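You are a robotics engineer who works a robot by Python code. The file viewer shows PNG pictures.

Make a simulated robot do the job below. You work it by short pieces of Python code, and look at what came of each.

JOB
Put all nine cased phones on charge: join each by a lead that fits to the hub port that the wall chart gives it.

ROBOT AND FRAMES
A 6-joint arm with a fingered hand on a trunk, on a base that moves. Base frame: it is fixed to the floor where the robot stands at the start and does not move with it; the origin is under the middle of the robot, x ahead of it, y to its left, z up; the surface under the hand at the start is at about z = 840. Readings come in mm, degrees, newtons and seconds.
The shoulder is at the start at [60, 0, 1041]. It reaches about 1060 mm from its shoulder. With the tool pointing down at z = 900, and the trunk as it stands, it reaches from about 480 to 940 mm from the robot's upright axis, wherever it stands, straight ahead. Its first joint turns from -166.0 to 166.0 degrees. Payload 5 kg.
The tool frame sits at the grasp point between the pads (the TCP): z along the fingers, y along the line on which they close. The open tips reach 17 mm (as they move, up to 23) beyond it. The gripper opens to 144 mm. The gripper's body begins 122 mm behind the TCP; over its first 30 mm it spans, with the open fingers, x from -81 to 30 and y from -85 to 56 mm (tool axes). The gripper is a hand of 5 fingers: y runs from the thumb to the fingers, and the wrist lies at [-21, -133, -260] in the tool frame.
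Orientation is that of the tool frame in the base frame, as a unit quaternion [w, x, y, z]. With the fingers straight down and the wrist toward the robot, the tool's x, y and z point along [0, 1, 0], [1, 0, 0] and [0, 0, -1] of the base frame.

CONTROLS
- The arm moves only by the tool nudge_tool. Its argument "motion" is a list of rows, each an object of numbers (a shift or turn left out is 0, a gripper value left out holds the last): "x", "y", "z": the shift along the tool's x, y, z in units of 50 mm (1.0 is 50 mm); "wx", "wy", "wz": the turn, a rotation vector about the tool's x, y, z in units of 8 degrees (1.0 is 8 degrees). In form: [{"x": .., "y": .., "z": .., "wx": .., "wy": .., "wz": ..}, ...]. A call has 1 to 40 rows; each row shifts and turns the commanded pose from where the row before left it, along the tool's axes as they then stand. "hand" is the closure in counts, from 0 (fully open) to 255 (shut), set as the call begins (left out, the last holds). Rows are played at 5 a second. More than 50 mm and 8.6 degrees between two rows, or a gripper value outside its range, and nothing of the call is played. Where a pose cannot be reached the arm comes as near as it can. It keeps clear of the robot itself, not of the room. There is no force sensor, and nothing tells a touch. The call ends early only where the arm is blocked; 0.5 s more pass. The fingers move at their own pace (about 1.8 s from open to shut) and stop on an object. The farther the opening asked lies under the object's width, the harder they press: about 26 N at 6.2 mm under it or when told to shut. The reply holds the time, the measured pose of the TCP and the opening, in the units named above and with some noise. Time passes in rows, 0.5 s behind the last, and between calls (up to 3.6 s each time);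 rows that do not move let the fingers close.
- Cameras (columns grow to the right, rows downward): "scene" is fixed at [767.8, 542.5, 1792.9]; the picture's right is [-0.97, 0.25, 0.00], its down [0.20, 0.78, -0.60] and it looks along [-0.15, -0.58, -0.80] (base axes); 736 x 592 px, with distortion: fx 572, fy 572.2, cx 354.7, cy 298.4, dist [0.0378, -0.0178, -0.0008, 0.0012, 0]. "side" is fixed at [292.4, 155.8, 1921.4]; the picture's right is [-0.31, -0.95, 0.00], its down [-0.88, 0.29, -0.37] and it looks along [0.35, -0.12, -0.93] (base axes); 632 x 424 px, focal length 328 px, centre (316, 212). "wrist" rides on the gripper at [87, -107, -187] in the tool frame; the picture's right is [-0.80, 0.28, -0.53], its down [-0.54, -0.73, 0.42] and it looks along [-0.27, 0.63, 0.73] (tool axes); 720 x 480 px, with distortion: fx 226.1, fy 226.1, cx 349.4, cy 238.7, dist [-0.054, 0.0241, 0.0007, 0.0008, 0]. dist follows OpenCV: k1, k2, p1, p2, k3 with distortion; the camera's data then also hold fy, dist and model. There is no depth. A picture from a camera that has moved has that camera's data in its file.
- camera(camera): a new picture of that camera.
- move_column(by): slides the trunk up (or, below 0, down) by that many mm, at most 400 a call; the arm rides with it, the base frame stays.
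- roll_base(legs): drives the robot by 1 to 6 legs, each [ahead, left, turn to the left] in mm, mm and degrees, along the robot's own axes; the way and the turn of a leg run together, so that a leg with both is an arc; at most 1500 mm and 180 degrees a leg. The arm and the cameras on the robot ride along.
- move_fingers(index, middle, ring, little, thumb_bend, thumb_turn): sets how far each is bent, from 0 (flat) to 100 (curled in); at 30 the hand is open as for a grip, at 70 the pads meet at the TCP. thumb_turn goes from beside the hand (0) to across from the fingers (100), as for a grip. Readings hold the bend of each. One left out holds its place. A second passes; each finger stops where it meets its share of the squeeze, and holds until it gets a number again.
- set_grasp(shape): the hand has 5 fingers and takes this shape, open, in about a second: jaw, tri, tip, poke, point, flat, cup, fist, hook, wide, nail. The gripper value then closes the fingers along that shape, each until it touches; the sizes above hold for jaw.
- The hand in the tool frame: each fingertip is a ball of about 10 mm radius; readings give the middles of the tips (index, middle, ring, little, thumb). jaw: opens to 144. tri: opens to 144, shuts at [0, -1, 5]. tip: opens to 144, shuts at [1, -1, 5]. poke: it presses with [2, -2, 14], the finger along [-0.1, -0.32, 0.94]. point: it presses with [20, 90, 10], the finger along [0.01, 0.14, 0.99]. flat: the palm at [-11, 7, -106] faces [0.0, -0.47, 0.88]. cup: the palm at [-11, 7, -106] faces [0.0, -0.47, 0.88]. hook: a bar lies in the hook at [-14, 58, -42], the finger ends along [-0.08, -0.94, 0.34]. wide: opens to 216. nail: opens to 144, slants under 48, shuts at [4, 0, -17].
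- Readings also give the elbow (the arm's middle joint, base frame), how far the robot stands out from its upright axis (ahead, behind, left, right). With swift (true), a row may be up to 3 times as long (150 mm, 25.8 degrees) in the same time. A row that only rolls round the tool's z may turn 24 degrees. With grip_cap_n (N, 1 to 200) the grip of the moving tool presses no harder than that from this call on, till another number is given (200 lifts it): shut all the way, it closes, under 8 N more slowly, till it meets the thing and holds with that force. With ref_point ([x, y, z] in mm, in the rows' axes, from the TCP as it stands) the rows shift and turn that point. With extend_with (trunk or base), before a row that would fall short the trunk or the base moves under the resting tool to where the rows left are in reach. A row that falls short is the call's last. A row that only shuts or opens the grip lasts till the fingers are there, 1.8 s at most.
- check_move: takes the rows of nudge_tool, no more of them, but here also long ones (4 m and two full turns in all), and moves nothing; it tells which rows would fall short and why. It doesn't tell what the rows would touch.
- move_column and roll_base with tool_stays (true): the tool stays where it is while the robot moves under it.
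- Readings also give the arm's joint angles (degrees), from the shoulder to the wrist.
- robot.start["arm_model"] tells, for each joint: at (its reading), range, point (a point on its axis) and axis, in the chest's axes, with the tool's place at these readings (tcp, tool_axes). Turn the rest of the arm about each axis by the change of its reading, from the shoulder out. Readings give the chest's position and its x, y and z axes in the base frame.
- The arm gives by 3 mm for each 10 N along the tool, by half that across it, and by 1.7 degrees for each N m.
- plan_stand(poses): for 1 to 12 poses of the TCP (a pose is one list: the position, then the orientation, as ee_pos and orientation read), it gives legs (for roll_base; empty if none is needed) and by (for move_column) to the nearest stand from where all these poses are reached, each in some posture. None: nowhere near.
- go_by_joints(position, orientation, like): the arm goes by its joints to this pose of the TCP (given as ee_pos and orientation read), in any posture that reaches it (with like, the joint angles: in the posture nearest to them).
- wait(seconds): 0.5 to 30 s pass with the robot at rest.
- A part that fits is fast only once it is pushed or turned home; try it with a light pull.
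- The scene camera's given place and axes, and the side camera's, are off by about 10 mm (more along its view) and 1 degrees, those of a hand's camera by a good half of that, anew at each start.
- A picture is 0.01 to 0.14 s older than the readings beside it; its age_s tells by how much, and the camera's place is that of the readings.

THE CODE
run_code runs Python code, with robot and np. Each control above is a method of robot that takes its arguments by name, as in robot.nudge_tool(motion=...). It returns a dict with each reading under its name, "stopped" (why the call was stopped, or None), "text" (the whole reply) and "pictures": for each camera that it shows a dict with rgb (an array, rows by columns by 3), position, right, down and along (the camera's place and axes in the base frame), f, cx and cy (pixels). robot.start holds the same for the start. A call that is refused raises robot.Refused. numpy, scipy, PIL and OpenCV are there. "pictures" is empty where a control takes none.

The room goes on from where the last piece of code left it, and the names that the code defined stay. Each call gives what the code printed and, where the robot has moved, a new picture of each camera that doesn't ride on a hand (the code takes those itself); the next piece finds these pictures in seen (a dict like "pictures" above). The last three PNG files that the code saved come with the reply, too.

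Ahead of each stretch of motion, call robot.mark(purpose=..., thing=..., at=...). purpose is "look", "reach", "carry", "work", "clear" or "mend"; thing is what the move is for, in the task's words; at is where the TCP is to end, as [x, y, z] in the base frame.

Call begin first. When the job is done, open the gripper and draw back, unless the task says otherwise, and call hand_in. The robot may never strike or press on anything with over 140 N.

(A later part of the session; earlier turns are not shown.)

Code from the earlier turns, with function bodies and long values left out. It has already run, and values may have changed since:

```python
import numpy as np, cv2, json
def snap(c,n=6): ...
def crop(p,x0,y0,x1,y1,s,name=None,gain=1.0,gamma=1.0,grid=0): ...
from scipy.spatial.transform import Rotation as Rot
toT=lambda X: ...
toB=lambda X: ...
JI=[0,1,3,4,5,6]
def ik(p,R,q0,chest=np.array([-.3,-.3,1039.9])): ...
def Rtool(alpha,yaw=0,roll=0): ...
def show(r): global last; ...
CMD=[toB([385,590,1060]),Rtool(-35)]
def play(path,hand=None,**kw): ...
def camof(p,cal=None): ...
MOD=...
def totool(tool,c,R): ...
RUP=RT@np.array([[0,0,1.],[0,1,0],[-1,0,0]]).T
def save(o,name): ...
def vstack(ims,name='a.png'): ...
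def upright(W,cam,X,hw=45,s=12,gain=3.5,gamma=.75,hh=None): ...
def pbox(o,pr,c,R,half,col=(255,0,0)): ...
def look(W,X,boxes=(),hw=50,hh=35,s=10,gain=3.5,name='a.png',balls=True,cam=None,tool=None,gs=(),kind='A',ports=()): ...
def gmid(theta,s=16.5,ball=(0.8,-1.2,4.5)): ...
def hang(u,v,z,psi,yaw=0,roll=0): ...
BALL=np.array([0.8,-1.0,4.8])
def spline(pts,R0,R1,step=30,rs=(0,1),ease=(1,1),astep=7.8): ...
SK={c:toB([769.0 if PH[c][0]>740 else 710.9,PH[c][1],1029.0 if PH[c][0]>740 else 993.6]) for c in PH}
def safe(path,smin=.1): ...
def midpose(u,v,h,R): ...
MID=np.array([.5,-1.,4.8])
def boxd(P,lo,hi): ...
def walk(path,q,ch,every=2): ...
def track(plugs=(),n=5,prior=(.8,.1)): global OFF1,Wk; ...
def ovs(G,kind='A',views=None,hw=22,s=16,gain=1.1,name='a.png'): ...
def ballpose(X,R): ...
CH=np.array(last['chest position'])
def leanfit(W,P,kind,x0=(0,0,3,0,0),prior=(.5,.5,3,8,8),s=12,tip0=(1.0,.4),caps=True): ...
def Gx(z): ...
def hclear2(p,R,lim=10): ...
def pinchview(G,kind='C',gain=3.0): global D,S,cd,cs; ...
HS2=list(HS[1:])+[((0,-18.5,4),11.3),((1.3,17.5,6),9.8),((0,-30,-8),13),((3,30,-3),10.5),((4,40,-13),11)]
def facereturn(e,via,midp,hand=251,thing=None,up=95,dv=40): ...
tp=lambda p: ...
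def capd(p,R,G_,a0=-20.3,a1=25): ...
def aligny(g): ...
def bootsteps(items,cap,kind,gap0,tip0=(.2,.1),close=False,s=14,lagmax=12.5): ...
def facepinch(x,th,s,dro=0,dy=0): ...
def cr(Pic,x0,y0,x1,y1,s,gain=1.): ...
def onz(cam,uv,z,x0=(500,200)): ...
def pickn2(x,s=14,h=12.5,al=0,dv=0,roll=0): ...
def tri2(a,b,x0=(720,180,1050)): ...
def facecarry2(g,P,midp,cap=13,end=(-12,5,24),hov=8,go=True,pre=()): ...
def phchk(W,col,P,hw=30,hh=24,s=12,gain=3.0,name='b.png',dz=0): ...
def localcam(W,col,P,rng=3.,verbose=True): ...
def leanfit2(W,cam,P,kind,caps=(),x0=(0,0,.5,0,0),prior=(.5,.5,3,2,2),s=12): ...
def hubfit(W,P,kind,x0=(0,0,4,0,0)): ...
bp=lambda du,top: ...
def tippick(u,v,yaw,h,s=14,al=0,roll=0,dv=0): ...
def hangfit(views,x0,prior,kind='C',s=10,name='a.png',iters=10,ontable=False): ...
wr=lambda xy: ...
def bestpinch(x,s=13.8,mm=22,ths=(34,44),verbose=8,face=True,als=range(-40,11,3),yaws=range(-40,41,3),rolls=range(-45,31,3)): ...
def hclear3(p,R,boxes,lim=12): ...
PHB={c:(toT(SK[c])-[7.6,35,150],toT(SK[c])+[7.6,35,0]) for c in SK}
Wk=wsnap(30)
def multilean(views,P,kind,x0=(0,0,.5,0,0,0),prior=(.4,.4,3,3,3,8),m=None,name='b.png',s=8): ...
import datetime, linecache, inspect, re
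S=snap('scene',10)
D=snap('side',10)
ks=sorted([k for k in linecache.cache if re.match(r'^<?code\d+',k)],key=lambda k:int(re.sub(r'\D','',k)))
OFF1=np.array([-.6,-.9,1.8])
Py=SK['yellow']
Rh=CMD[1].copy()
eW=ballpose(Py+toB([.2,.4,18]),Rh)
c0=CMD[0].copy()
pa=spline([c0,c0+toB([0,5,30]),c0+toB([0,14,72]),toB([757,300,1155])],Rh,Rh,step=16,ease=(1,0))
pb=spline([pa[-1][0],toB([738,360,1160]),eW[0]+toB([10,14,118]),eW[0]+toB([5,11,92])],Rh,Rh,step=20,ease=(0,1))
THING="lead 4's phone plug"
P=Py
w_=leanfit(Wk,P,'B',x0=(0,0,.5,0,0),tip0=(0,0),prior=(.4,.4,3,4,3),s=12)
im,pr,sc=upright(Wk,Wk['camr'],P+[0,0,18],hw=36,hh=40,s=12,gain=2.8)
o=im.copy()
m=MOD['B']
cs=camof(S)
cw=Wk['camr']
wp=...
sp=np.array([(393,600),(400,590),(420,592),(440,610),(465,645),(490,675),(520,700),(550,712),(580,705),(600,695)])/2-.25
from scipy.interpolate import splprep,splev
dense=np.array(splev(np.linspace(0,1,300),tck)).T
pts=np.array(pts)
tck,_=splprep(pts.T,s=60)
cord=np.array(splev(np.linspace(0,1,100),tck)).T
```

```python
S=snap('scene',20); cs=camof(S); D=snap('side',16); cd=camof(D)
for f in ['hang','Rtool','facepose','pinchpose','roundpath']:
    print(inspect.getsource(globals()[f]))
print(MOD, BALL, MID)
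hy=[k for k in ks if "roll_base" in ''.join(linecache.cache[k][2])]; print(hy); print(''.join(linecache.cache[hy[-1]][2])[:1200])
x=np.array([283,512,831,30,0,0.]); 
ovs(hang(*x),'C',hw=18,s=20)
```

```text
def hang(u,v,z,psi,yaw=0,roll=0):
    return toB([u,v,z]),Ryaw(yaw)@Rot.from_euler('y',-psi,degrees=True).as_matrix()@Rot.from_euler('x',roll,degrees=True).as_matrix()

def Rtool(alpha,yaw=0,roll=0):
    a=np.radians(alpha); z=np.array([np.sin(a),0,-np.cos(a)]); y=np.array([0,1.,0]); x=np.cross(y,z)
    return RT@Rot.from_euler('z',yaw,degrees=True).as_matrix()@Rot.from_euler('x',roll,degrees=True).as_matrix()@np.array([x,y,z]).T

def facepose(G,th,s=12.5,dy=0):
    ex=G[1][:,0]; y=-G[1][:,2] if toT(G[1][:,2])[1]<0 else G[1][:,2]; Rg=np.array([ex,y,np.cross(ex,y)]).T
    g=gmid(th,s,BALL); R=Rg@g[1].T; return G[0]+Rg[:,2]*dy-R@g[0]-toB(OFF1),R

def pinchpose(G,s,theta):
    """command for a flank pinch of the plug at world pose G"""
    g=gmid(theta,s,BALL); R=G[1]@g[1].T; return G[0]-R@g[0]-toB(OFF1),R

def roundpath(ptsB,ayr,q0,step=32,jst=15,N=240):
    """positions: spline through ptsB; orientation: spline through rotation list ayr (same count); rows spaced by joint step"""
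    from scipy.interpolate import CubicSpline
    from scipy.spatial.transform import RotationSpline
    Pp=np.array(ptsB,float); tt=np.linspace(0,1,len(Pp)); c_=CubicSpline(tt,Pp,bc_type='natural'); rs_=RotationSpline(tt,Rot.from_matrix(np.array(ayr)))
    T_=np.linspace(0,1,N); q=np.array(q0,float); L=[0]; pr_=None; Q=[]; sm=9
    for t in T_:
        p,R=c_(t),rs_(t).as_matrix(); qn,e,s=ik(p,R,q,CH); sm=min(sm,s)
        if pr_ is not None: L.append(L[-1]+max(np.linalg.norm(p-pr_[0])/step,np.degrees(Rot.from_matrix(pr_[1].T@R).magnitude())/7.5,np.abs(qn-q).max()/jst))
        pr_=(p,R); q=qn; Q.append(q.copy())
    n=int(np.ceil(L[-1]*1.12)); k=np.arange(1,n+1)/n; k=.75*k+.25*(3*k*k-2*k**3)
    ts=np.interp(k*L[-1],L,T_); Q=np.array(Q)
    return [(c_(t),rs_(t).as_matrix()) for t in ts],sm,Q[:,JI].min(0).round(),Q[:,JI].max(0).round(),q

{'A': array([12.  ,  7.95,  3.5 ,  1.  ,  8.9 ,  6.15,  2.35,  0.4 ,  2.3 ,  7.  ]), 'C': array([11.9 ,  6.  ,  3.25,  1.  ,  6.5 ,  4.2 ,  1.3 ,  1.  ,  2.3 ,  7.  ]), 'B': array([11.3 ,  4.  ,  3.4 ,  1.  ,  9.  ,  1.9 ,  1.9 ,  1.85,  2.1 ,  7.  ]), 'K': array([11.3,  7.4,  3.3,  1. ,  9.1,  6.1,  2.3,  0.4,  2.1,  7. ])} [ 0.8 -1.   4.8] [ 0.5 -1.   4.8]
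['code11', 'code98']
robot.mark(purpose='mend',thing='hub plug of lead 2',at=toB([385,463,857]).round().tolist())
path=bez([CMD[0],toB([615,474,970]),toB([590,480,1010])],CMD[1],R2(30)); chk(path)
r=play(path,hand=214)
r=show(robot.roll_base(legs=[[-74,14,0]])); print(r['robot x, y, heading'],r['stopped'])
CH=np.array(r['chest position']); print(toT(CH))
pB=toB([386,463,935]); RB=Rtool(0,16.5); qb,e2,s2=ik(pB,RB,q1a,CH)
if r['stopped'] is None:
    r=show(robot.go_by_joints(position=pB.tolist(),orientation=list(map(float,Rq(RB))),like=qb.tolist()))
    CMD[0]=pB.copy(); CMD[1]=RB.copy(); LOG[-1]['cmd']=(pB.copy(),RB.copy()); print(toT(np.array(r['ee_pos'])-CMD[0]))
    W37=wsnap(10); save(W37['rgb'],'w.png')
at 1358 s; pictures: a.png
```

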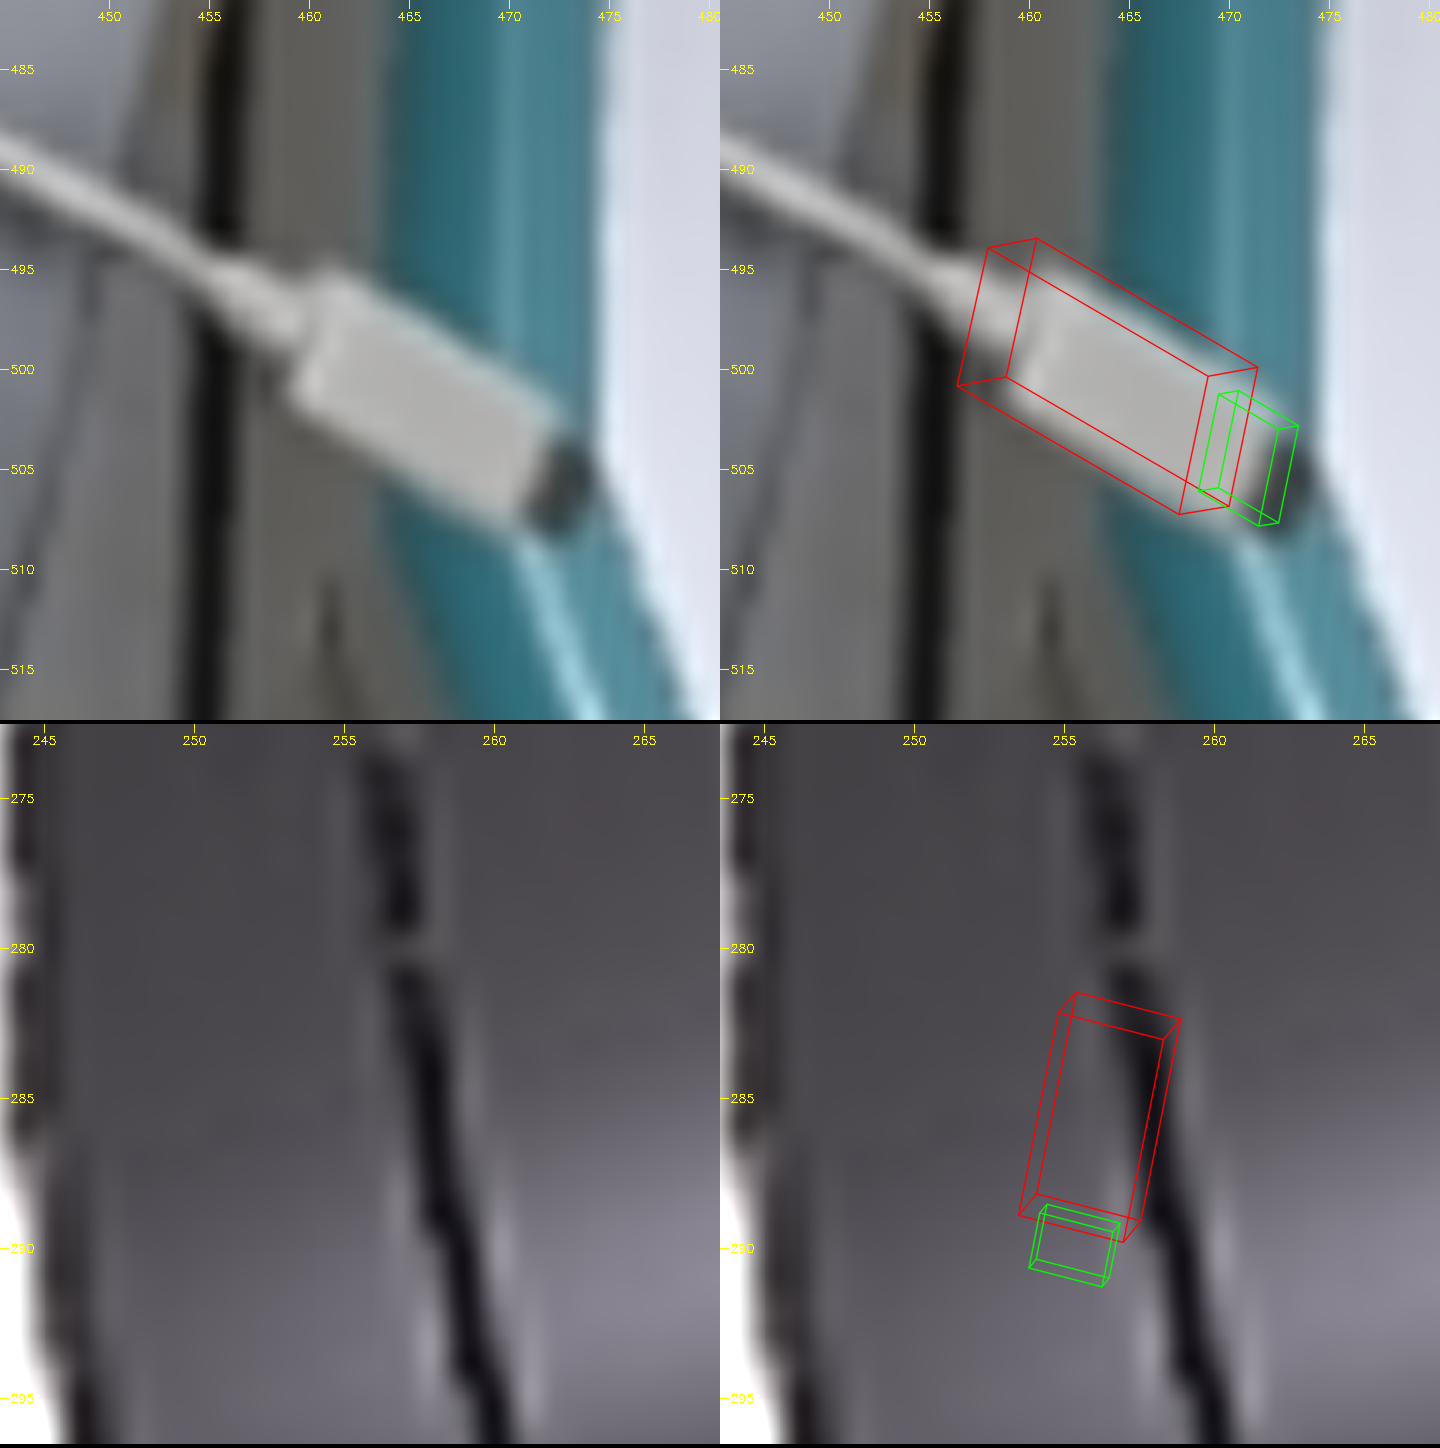

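```python
x=hangfit([(S,cs)],[280,512,830,30,0,0],prior=(3,3,1.5,6,8,25),s=16)
print([(i+1,np.round(h).astype(int).tolist(),r_) for i,(h,r_) in enumerate(HS2)])
OFF1=np.array([-1.5,-2.6,2.8])
def phipose(x,phi,th,s=13.8,sk=0):
    """hand rolled by phi about the plug axis (0 = closing line level); sk = skew of closing line toward the axis"""
    xx=np.array(x,float).copy(); G_=hang(*xx); xx[5]=phi; Gg=hang(*xx)
    g=gmid(th,s,BALL); R=Gg[1]@Rot.from_euler('z',sk,degrees=True).as_matrix()@g[1].T
    return ballpose(G_[0]+G_[1][:,0]*(s-11.9),R)
for ov in (0,10,20):
  xx=x.copy(); xx[0]-=ov*.8; xx[2]-=ov*.75; xx[3]+=ov*.8
  for phi in (-90,-75,-60,-45,-30,30,45,60,75,90):
    print(ov,phi,[(th,min([(v,k) for k,v in hclear2(*phipose(xx,phi,th),lim=99).items()])) for th in (35,45,55)])
```

```text
hangfit [280.5 512.6 829.7  25.6  -3.5 -16.2] cost 1.63
[(1, [5, 35, -25], 14), (2, [5, 55, -55], 14), (3, [-16, 45, -42], 14), (4, [-40, 45, -48], 14), (5, [-66, 45, -68], 14), (6, [5, 42, -105], 18), (7, [-62, 38, -110], 20), (8, [0, -35, -25], 14), (9, [0, -50, -60], 24), (10, [-5, -45, -105], 36), (11, [-50, -15, -140], 34), (12, [-21, -55, -165], 42), (13, [-21, -85, -205], 42), (14, [87, -107, -187], 28), (15, [45, -100, -200], 14), (16, [0, -18, 4], 11.3), (17, [1, 18, 6], 9.8), (18, [0, -30, -8], 13), (19, [3, 30, -3], 10.5), (20, [4, 40, -13], 11)]
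0 -90 [(35, (-18.0, 6)), (45, (-18.0, 6)), (55, (-18.0, 6))]
0 -75 [(35, (-14.0, 1)), (45, (-14.9, 6)), (55, (-18.0, 6))]
0 -60 [(35, (-14.0, 1)), (45, (-14.0, 1)), (55, (-14.0, 2))]
0 -45 [(35, (-14.0, 1)), (45, (-14.0, 2)), (55, (-14.0, 2))]
0 -30 [(35, (-14.0, 3)), (45, (-10.1, 4)), (55, (-5.3, 3))]
0 30 [(35, (-8.5, 8)), (45, (-3.9, 8)), (55, (1.0, 8))]
0 45 [(35, (-19.4, 9)), (45, (-16.9, 9)), (55, (-15.9, 9))]
0 60 [(35, (-24.0, 9)), (45, (-24.0, 9)), (55, (-24.0, 9))]
0 75 [(35, (-31.0, 10)), (45, (-32.4, 10)), (55, (-35.4, 10))]
0 90 [(35, (-42.0, 13)), (45, (-42.0, 12)), (55, (-42.0, 12))]
10 -90 [(35, (-18.0, 6)), (45, (-18.0, 6)), (55, (-18.0, 6))]
10 -75 [(35, (-14.0, 2)), (45, (-14.0, 3)), (55, (-17.5, 6))]
10 -60 [(35, (-14.0, 2)), (45, (-14.0, 2)), (55, (-14.0, 2))]
10 -45 [(35, (-14.0, 2)), (45, (-14.0, 2)), (55, (-14.0, 3))]
10 -30 [(35, (-14.0, 3)), (45, (-10.8, 3)), (55, (-7.8, 3))]
10 30 [(35, (-6.2, 9)), (45, (-2.2, 9)), (55, (4.3, 9))]
10 45 [(35, (-19.5, 9)), (45, (-18.3, 9)), (55, (-13.3, 9))]
10 60 [(35, (-24.0, 9)), (45, (-24.0, 9)), (55, (-24.0, 9))]
10 75 [(35, (-28.0, 14)), (45, (-28.1, 10)), (55, (-33.0, 10))]
10 90 [(35, (-36.0, 10)), (45, (-39.2, 13)), (55, (-42.0, 13))]
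20 -90 [(35, (-17.1, 6)), (45, (-18.0, 6)), (55, (-18.0, 6))]
20 -75 [(35, (-14.0, 2)), (45, (-14.0, 3)), (55, (-16.7, 6))]
20 -60 [(35, (-14.0, 2)), (45, (-14.0, 2)), (55, (-14.0, 3))]
20 -45 [(35, (-14.0, 2)), (45, (-14.0, 3)), (55, (-12.5, 3))]
20 -30 [(35, (-14.0, 3)), (45, (-10.3, 3)), (55, (-2.7, 3))]
20 30 [(35, (-4.4, 9)), (45, (3.7, 9)), (55, (12.6, 9))]
20 45 [(35, (-20.0, 9)), (45, (-12.6, 9)), (55, (-3.0, 9))]
20 60 [(35, (-24.0, 9)), (45, (-24.0, 9)), (55, (-15.6, 9))]
20 75 [(35, (-24.0, 9)), (45, (-28.0, 14)), (55, (-31.1, 10))]
20 90 [(35, (-32.1, 10)), (45, (-36.0, 10)), (55, (-38.2, 13))]
at 1358 s; pictures: a.png
```

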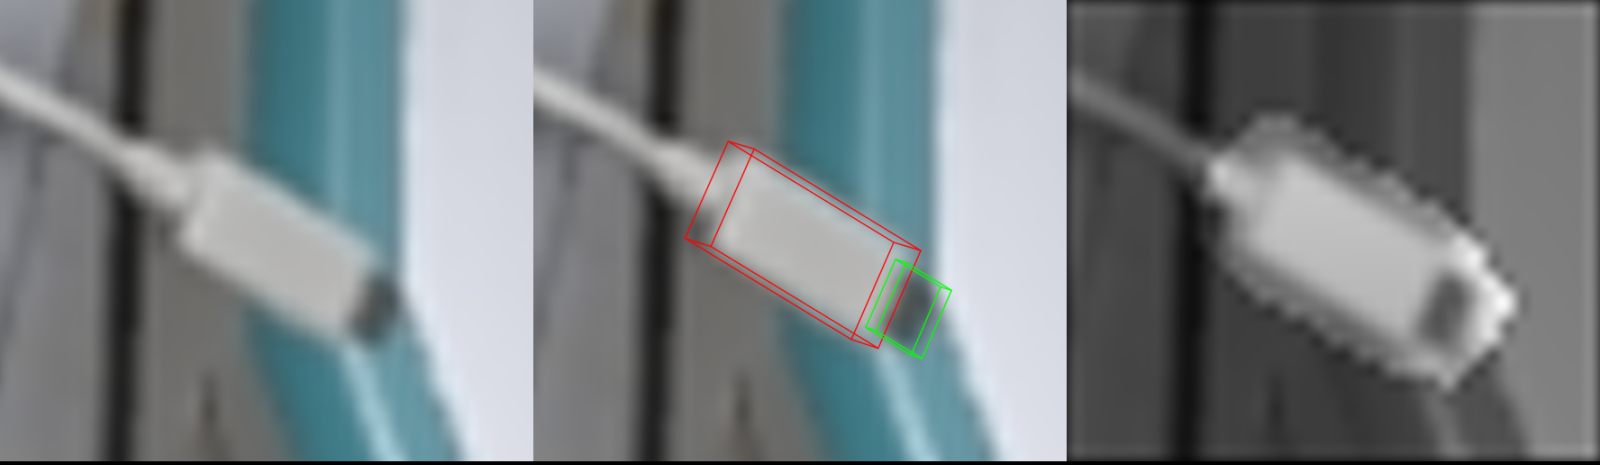

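```python
xC=x.copy(); OFF1=np.array([-1.5,-2.6,2.8])
e=midpose(300,511,26,Rtool(-16,0,0))
facereturn(e,(410,500,985),(570,400,1165),hand=223,thing="lead 2's phone plug",up=52,dv=6)
THING="lead 2's phone plug"
S=snap('scene',14); cs=camof(S); D=snap('side',10); cd=camof(D)
look(Wk,hang(*xC)[0],hw=30,hh=26,s=14,gain=3.0,gs=[totool(Wk['tool'],*hang(*xC))],tool=Wk['tool'],cam=Wk['camr'],name='b.png',kind='C')
```

```text
  min {'slab': 264, 'leg': 415, 'slip': 1053, 'hub': 243, 'ph': 105, 'wall': 71, 'ph2': 83, 'cords': 152, 'base': 940, 'floor': 1121}
(40, -50, 22) 24 0.051 [   3.   -7.   65. -109.  -77. -119.] [ 17.  39. 134. 142.  -9.  86.]
(38, -50, 26) 23 0.083 [   3.   -8.   65. -109.  -77. -119.] [ 18.  39. 136. 142. -15.  86.]
(35, -50, 19) 26 0.028 [   3.   -7.   65. -110.  -77. -119.] [ 18.  39. 131. 142.  -5.  86.]
(42, -50, 28) 23 0.088 [   2.   -8.   65. -109.  -77. -119.] [ 17.  39. 138. 142. -15.  86.]
(35, -45, 28) 23 0.128 [   3.   -7.   65. -109.  -77. -119.] [ 21.  39. 136. 142. -23.  86.]
  min {'slab': 14, 'leg': 88, 'slip': 804, 'hub': 196, 'ph': 105, 'wall': 71, 'ph2': 83, 'cords': 79, 'base': 578, 'floor': 878}
   rows 32 jstep 15 smin 0.13 [   3.   -7.   64. -109.  -77. -119.] [ 21.  43. 136. 142. -23.  85.] cam z 1072
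t 1359.1 T [ 702.662  405.068 1160.5  ] alpha 4.6 y [ 0.997 -0.001  0.081] w 17.6 stop None q [2.7, 38.5, 0.0, 65.7, 142.1, -76.7, -119.3] chest [51.2, 203.0, 1168.8]
   n 3 cmd [ 703.387  404.742 1157.995] meas-cmd [-0.725  0.326  2.505] rot [ 0.039 -0.131  0.317] tips [1.8, 19.1, 6.1] [0.1, -21.2, 3.7]
t 1366.0 T [302.94  512.542 870.2  ] alpha -15.9 y [ 0.001  1.    -0.001] w 17.1 stop None q [13.0, 29.5, 0.0, 122.2, -105.0, -55.3, 80.1] chest [50.1, 202.9, 1168.4]
   n 30 cmd [303.304 514.6   868.676] meas-cmd [-0.364 -2.058  1.524] rot [-0.037 -0.072 -0.062] tips [1.8, 19.1, 6.1] [0.1, -21.2, 3.7]
resect n 18 0 cost 7/42 d [ 0.142  0.044 -0.085 -0.011  0.058 -0.002] tool [302.011 510.991 870.426] -cmd [-1.292 -3.609  1.749] rot [-0.155 -0.102 -0.174]
at 1366 s; pictures: scene, side, b.png
```

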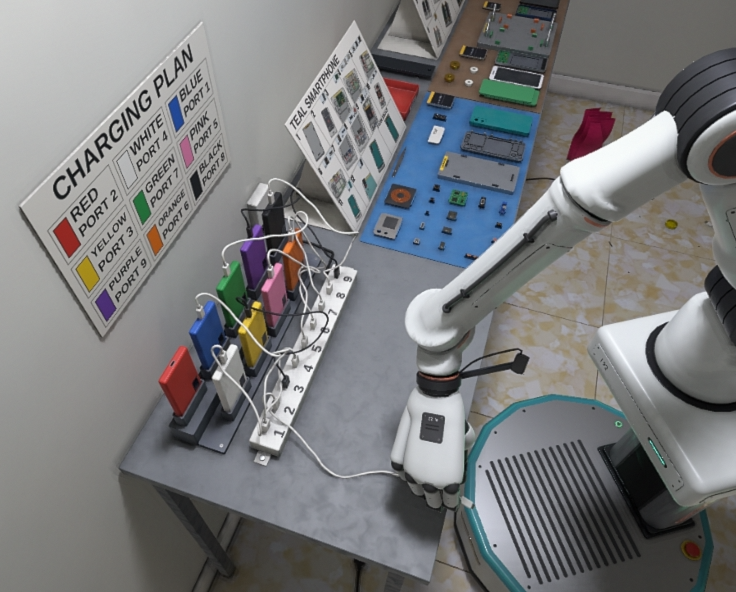

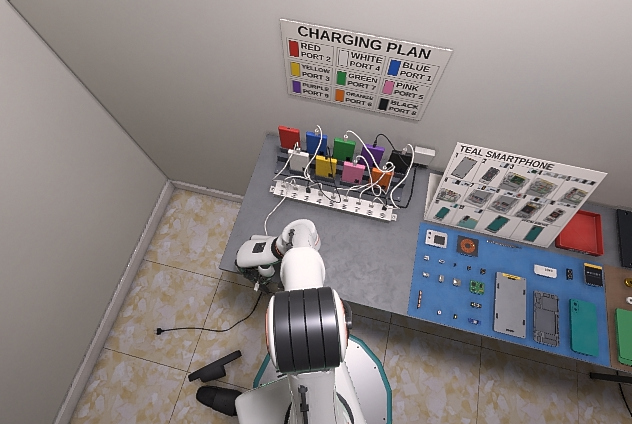

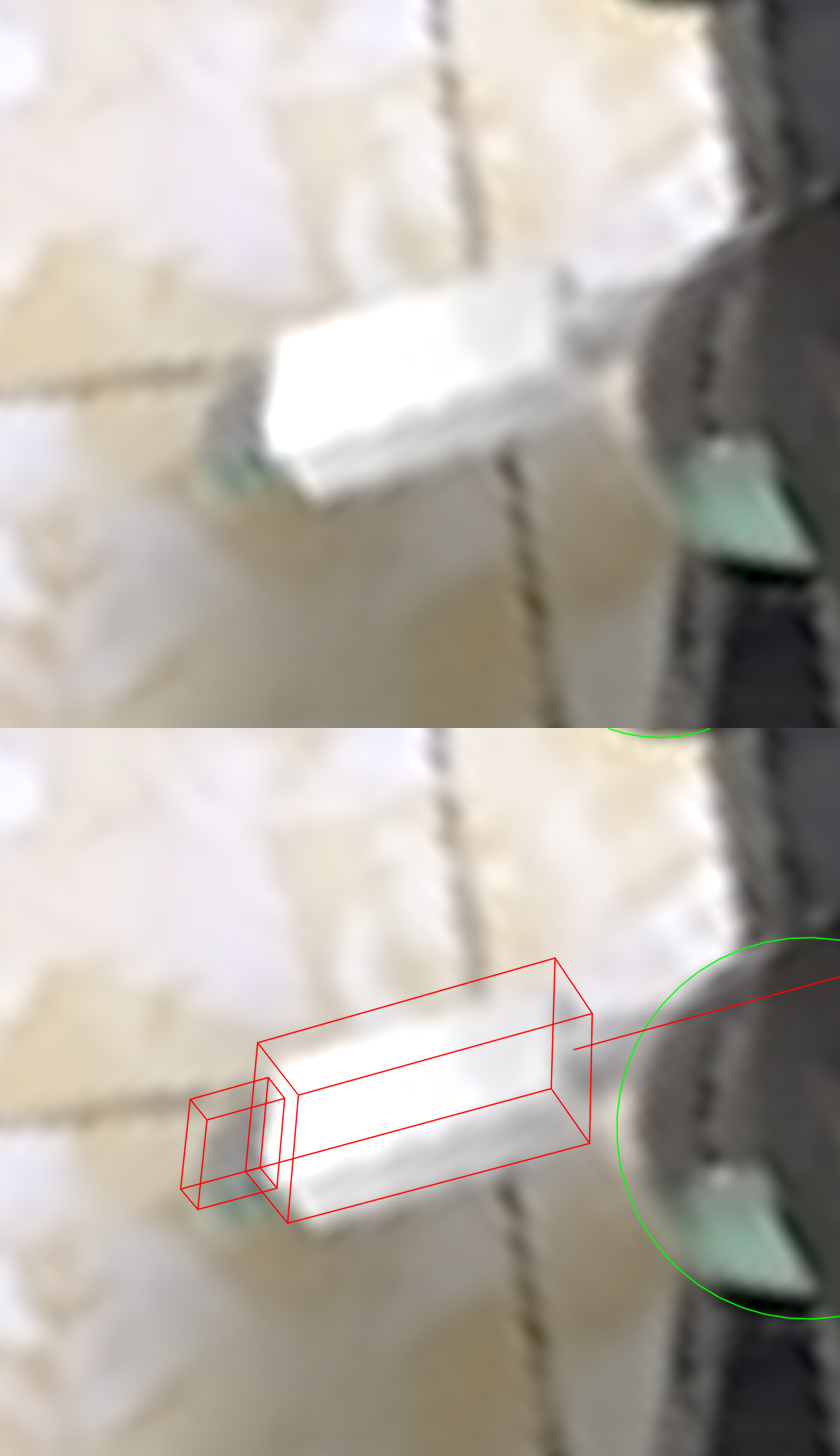

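```python
for r0 in (-35,-20,-5):
    x_=hangfit([(Wk,Wk['camr'])],np.r_[xC[:5],r0],prior=(1.5,1.5,1.2,5,5,30),s=14,name='a.png' if r0==-20 else None,iters=14)
    if r0==-20: x1=x_
look(Wk,hang(*x1)[0],hw=24,hh=18,s=22,gain=2.0,gs=[totool(Wk['tool'],*hang(*x1))],tool=Wk['tool'],cam=Wk['camr'],name='b.png',kind='C',balls=False)
def searchface(x,ths=(40,45,50,55,60,65),s=13.8,cmin=1.5):
    G_=hang(*x); n=G_[1][:,2]; out=[]
    for th in ths:
        best=None
        for phi in range(0,75,3):
            for sk in range(-18,19,3):
                e=phipose(x,phi,th,s,sk); c=min(hclear2(*e,lim=99).values())
                if c<cmin: continue
                mis=np.degrees(np.arccos(abs(e[1][:,1]@n)))
                if best is None or mis<best[0]: best=(round(mis,1),th,phi,sk,c)
        print(best)
searchface(x1)
```

```text
hangfit [281.1 511.8 829.1  27.2  -2.7 -18.1] cost 1.41
hangfit [281.1 512.  828.8  27.1  -2.6 -18. ] cost 1.40
hangfit [281.1 511.9 829.   27.4  -2.8 -17.8] cost 1.41
(np.float64(54.9), 40, 18, -12, 1.5)
(np.float64(51.6), 45, 21, -9, 2.5)
(np.float64(48.3), 50, 24, -6, 2.5)
(np.float64(45.1), 55, 27, -3, 2.5)
(np.float64(42.0), 60, 30, 0, 2.5)
(np.float64(39.0), 65, 33, 0, 1.9)
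at 1366 s; pictures: a.png, b.png
```

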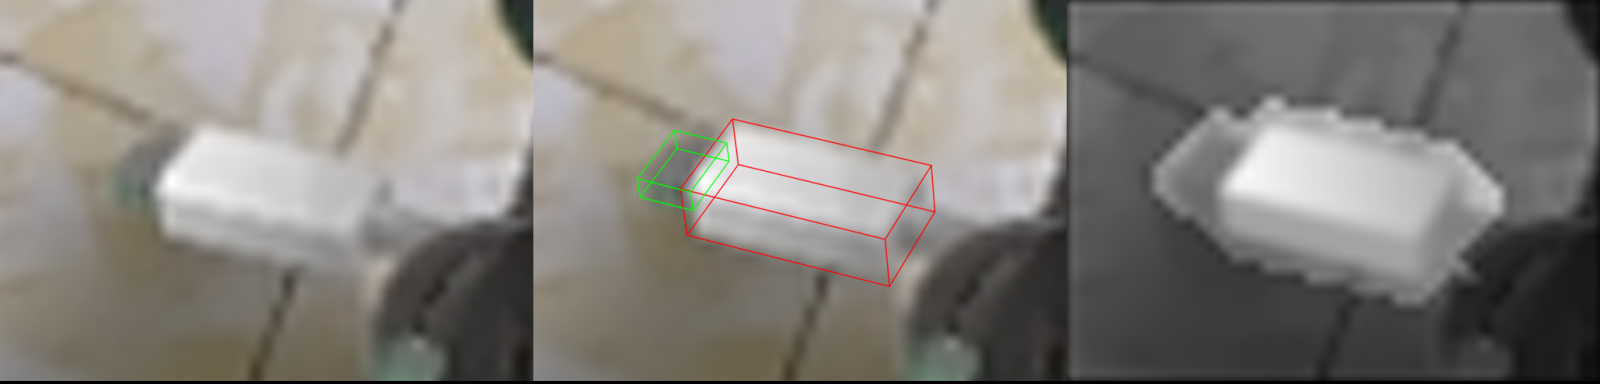

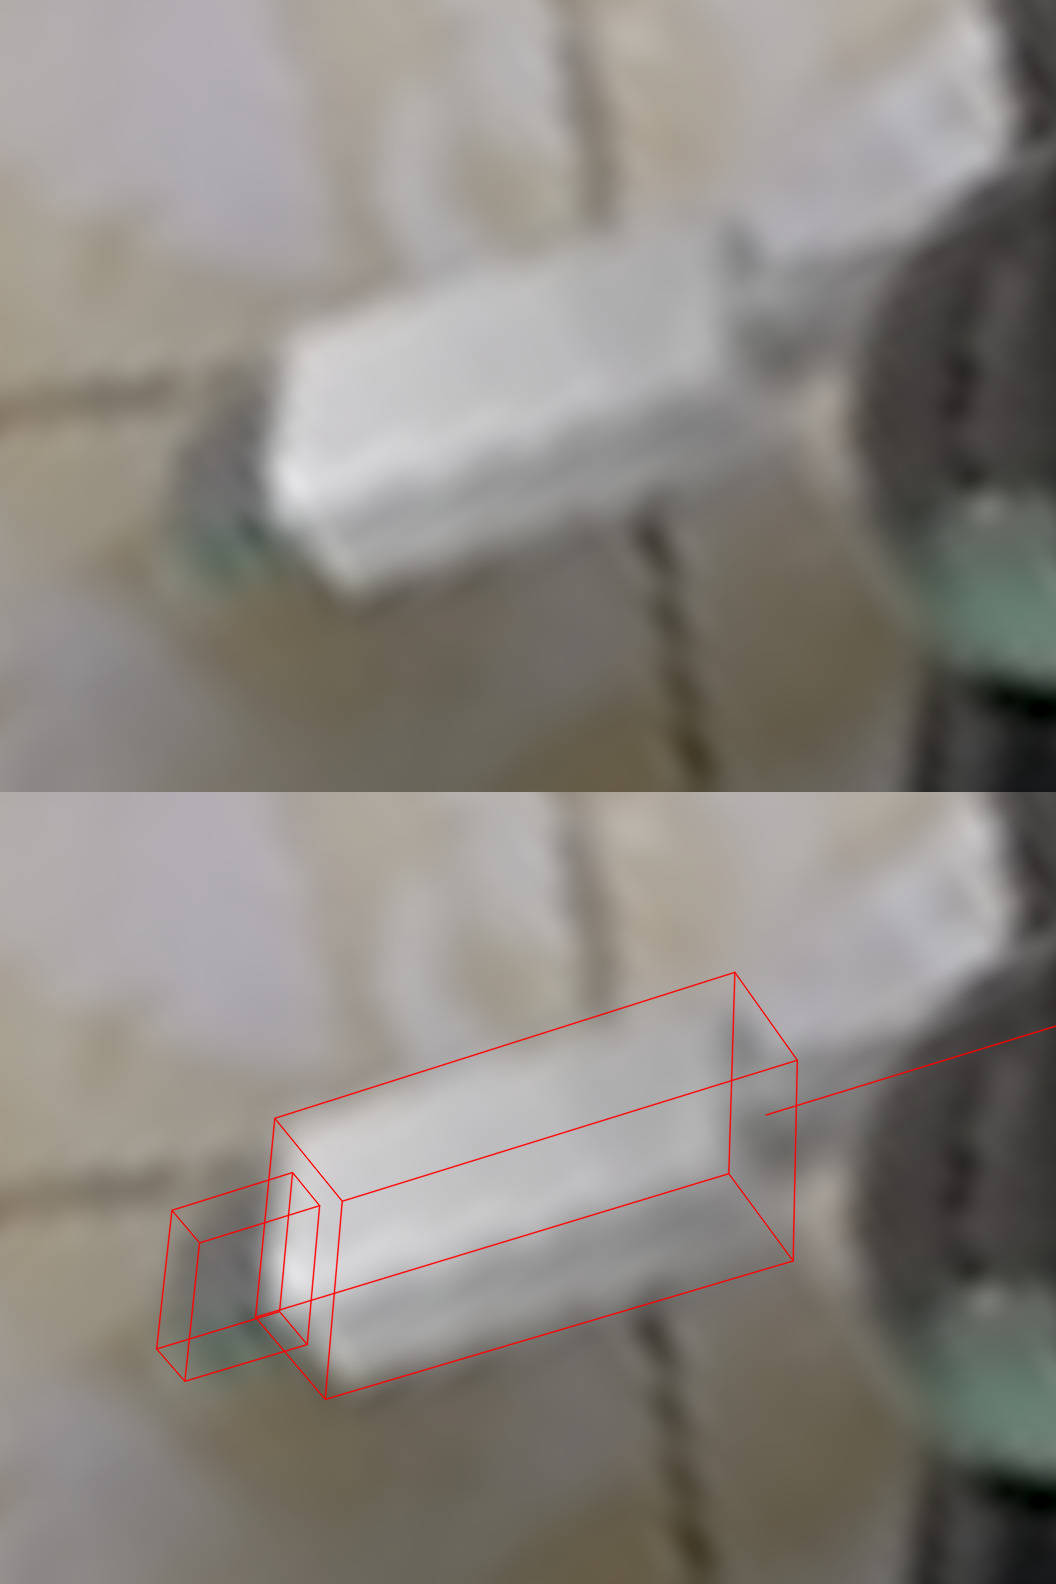

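```python
OFF1=np.array([-1.3,-3.3,2.0])
for phi,th,sk in ((22,50,-3),(24,52,-3),(24,50,-6),(20,46,-6),(26,55,-3)):
    e=phipose(x1,phi,th,13.8,sk); print(phi,th,sk,hclear2(*e),ik(*e,np.array(last['joint angles'],float),CH)[0][JI].round())
e=phipose(x1,23,52,13.8,-3); c0,Rc=CMD[0].copy(),CMD[1].copy()
path=spline([c0,e[0]-e[1][:,2]*22+toB([-2,0,6]),e[0]-e[1][:,2]*10,e[0]],Rc,e[1],step=7,rs=(0,.65),ease=(1,1))
G=hang(*x1)
for p,R in path:
    bi=G[1].T@(p+toB(OFF1)+R@np.array([1.8,19.1,6.1])-G[0]); bt=G[1].T@(p+toB(OFF1)+R@np.array([0,-21.2,3.7])-G[0])
    print(toT(p).round(),hclear2(p,R,6),round(float(boxd(bi[None],-MOD['C'][:3],MOD['C'][:3])[0]-9.8),1),round(float(boxd(bt[None],-MOD['C'][:3],MOD['C'][:3])[0]-11.3),1))
safe(path)
```

```text
22 50 -3 {8: 2.0, 9: 6.8, 18: 7.0} [ 22.  42. 124. -83. -72.  50.]
24 52 -3 {8: 2.1, 9: 5.5, 18: 6.9} [ 22.  42. 125. -81. -73.  46.]
24 50 -6 {8: 2.5, 9: 3.2, 18: 7.9} [ 23.  44. 124. -80. -76.  49.]
20 46 -6 {8: 2.1, 9: 5.7, 18: 8.0} [ 22.  43. 122. -84. -74.  56.]
26 55 -3 {8: 2.8, 9: 4.6, 18: 7.1} [ 23.  42. 126. -79. -74.  40.]
[301. 513. 868.] {} 21.9 22.3
[297. 511. 866.] {} 20.3 20.3
[292. 508. 863.] {} 18.7 18.0
[288. 507. 858.] {} 16.1 14.6
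[287. 508. 851.] {} 12.4 10.0
[288. 510. 845.] {18: 5.3} 8.2 5.8
[288. 512. 839.] {8: 3.6, 18: 5.3} 5.2 3.4
[287. 514. 835.] {8: 2.4} 4.0 2.5
[286. 515. 832.] {8: 2.5} 3.7 2.3
   rows 9 jstep 7 smin 0.35 [  14.   30.  123. -102.  -73.   46.] [ 23.  42. 127. -81. -56.  77.] cam z 978
at 1366 s; pictures: none, as the robot has not moved
```

```python
robot.mark(purpose='reach',thing=THING,at=list(e[0])); play(path+[path[-1]],hand=222)
pinchview(G)
```

```text
t 1368.1 T [285.072 512.182 833.4  ] alpha -12.6 y [-0.091  0.925  0.37 ] w 17.1 stop None q [22.3, 41.2, 0.0, 125.3, -81.8, -72.3, 46.0] chest [50.1, 202.7, 1168.4]
   n 10 cmd [285.783 514.573 832.344] meas-cmd [-0.712 -2.391  1.056] rot [-0.073 -0.2    0.076] tips [1.8, 19.1, 6.1] [0.1, -21.2, 3.7]
resect n 18 0 cost 8/42 d [-0.062 -0.067 -0.023 -0.008  0.017  0.011] tool [284.742 511.159 834.442] -cmd [-1.041 -3.414  2.098] rot [-0.112 -0.052  0.149]
balls in plug [array([ 1.6, 15.4, 12.8]), array([  2.4, -15.7, -13. ]), array([ 2.2, -0.1, -0.1])]
at 1368 s; pictures: scene, side, b.png, a.png
```

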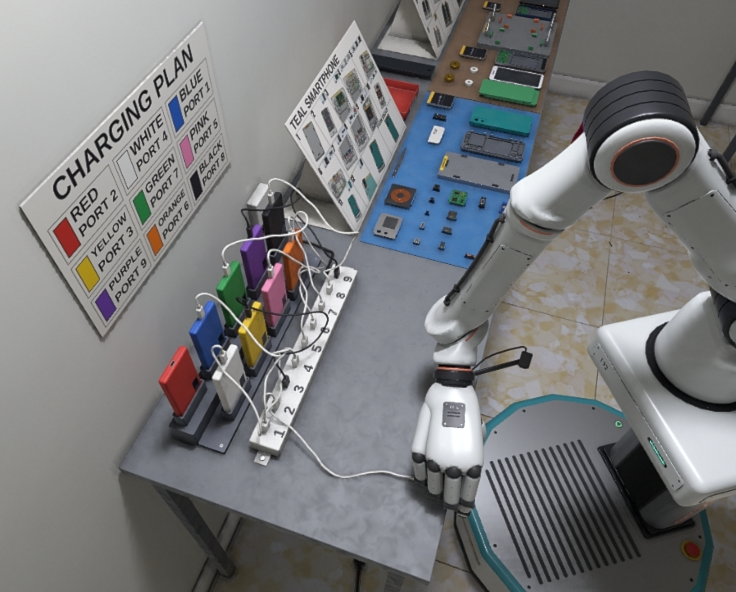

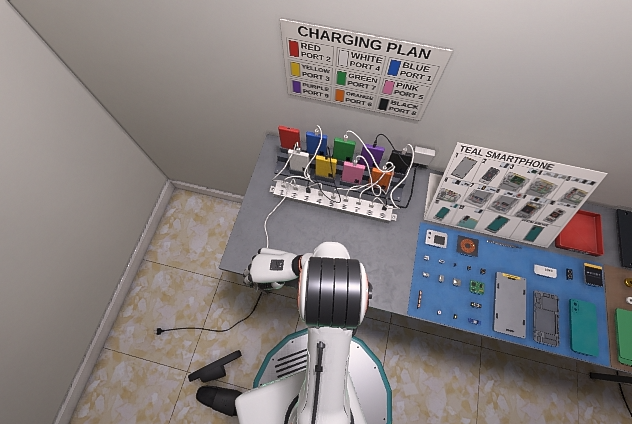

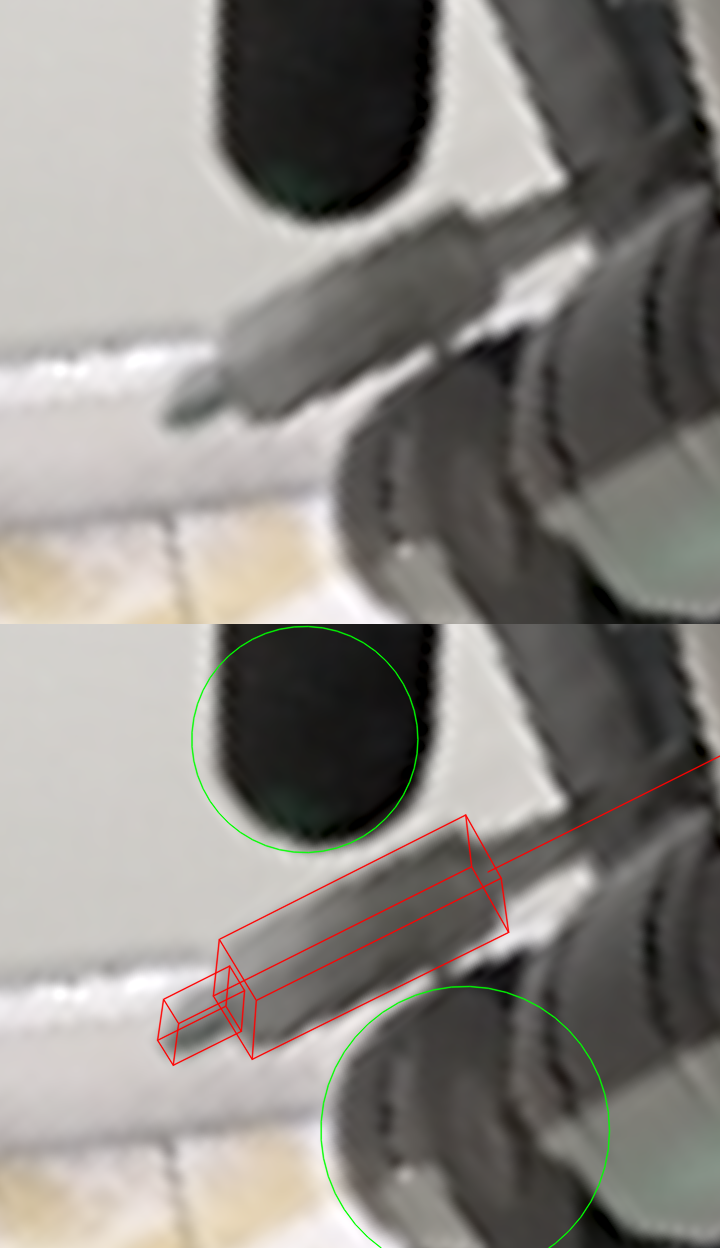

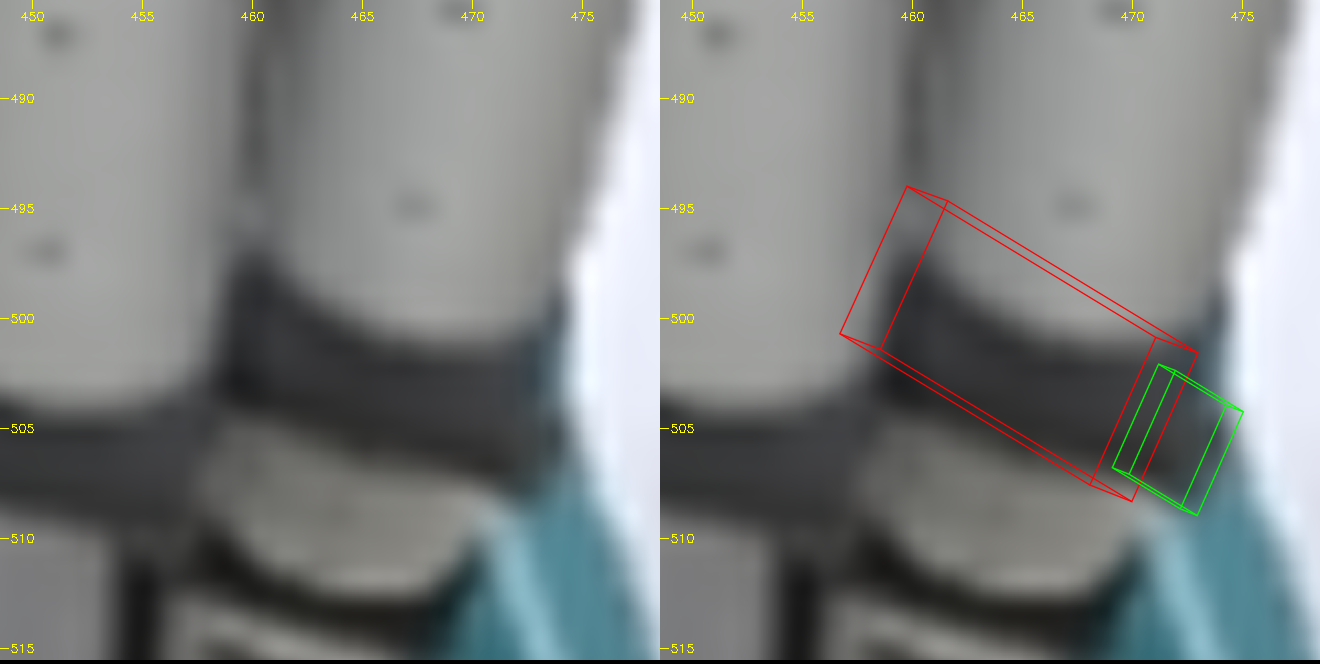

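```python
Wa=Wk; x2=hangfit([(Wk,Wk['camr'])],x1,prior=(1,1,1,3,3,20),s=14,name=None,iters=10)
c0,Rc=CMD[0].copy(),CMD[1].copy(); yv=Rc[:,1]
robot.mark(purpose='work',thing=THING,at=list(c0+yv*8+[0,0,3]))
play(safe([(c0+yv*3,Rc),(c0+yv*6+[0,0,1.5],Rc),(c0+yv*8+[0,0,3],Rc)]+[(c0+yv*8+[0,0,3],Rc)]*2),hand=222)
track(n=14)
xx=x2.copy(); xx[:3]+=toT(yv*5+[0,0,3]); 
for r0 in (-20,-45,-65):
    xx[5]=r0; x_=hangfit([(Wk,Wk['camr'])],xx,prior=(1.5,2,2,6,8,30),s=14,name='a.png' if r0==-45 else None,iters=12)
    if r0==-45: x3=x_
G=hang(*x3); ft=np.array(Wk['read']['fingertips']); print('balls in plug',[(G[1].T@(Wk['tool'][0]+Wk['tool'][1]@f_-G[0])).round(1) for f_ in (ft[0],ft[4],BALL)])
look(Wk,G[0],hw=30,hh=24,s=14,gain=3.2,gs=[totool(Wk['tool'],*G)],tool=Wk['tool'],cam=Wk['camr'],name='b.png',kind='C')
```

```text
hangfit [281.2 511.9 828.8  27.1  -2.7 -18.9] cost 1.72
   rows 5 jstep 1 smin 0.40 [ 21.  41. 125. -81. -72.  46.] [ 22.  41. 125. -81. -72.  47.] cam z 979
t 1369.2 T [284.896 519.452 839.2  ] alpha -12.5 y [-0.092  0.924  0.37 ] w 17.1 stop None q [21.2, 40.2, 0.0, 125.6, -81.3, -72.1, 46.8] chest [50.0, 202.7, 1168.4]
   n 5 cmd [285.073 521.967 838.314] meas-cmd [-0.177 -2.515  0.886] rot [-0.034 -0.306  0.053] tips [1.8, 19.1, 6.1] [0.1, -21.2, 3.7]
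resect n 18 0 cost 8/42 d [-0.149  0.178 -0.145 -0.153 -0.03  -0.028] tool [284.011 518.836 840.578] -cmd [-1.062 -3.131  2.264] rot [-0.158 -0.13   0.132]
hangfit [280.6 517.7 834.2  17.2 -10.9 -24.7] cost 1.66
hangfit [281.2 516.8 834.7  21.6 -13.7 -46. ] cost 1.81
hangfit [281.1 516.6 834.9  20.7 -12.7 -47.4] cost 1.81
balls in plug [array([-3.7,  7.3, 21.4]), array([  5.1,  -4.8, -16.1]), array([0.9, 1.3, 2.7])]
at 1369 s; pictures: scene, side, a.png, b.png
```

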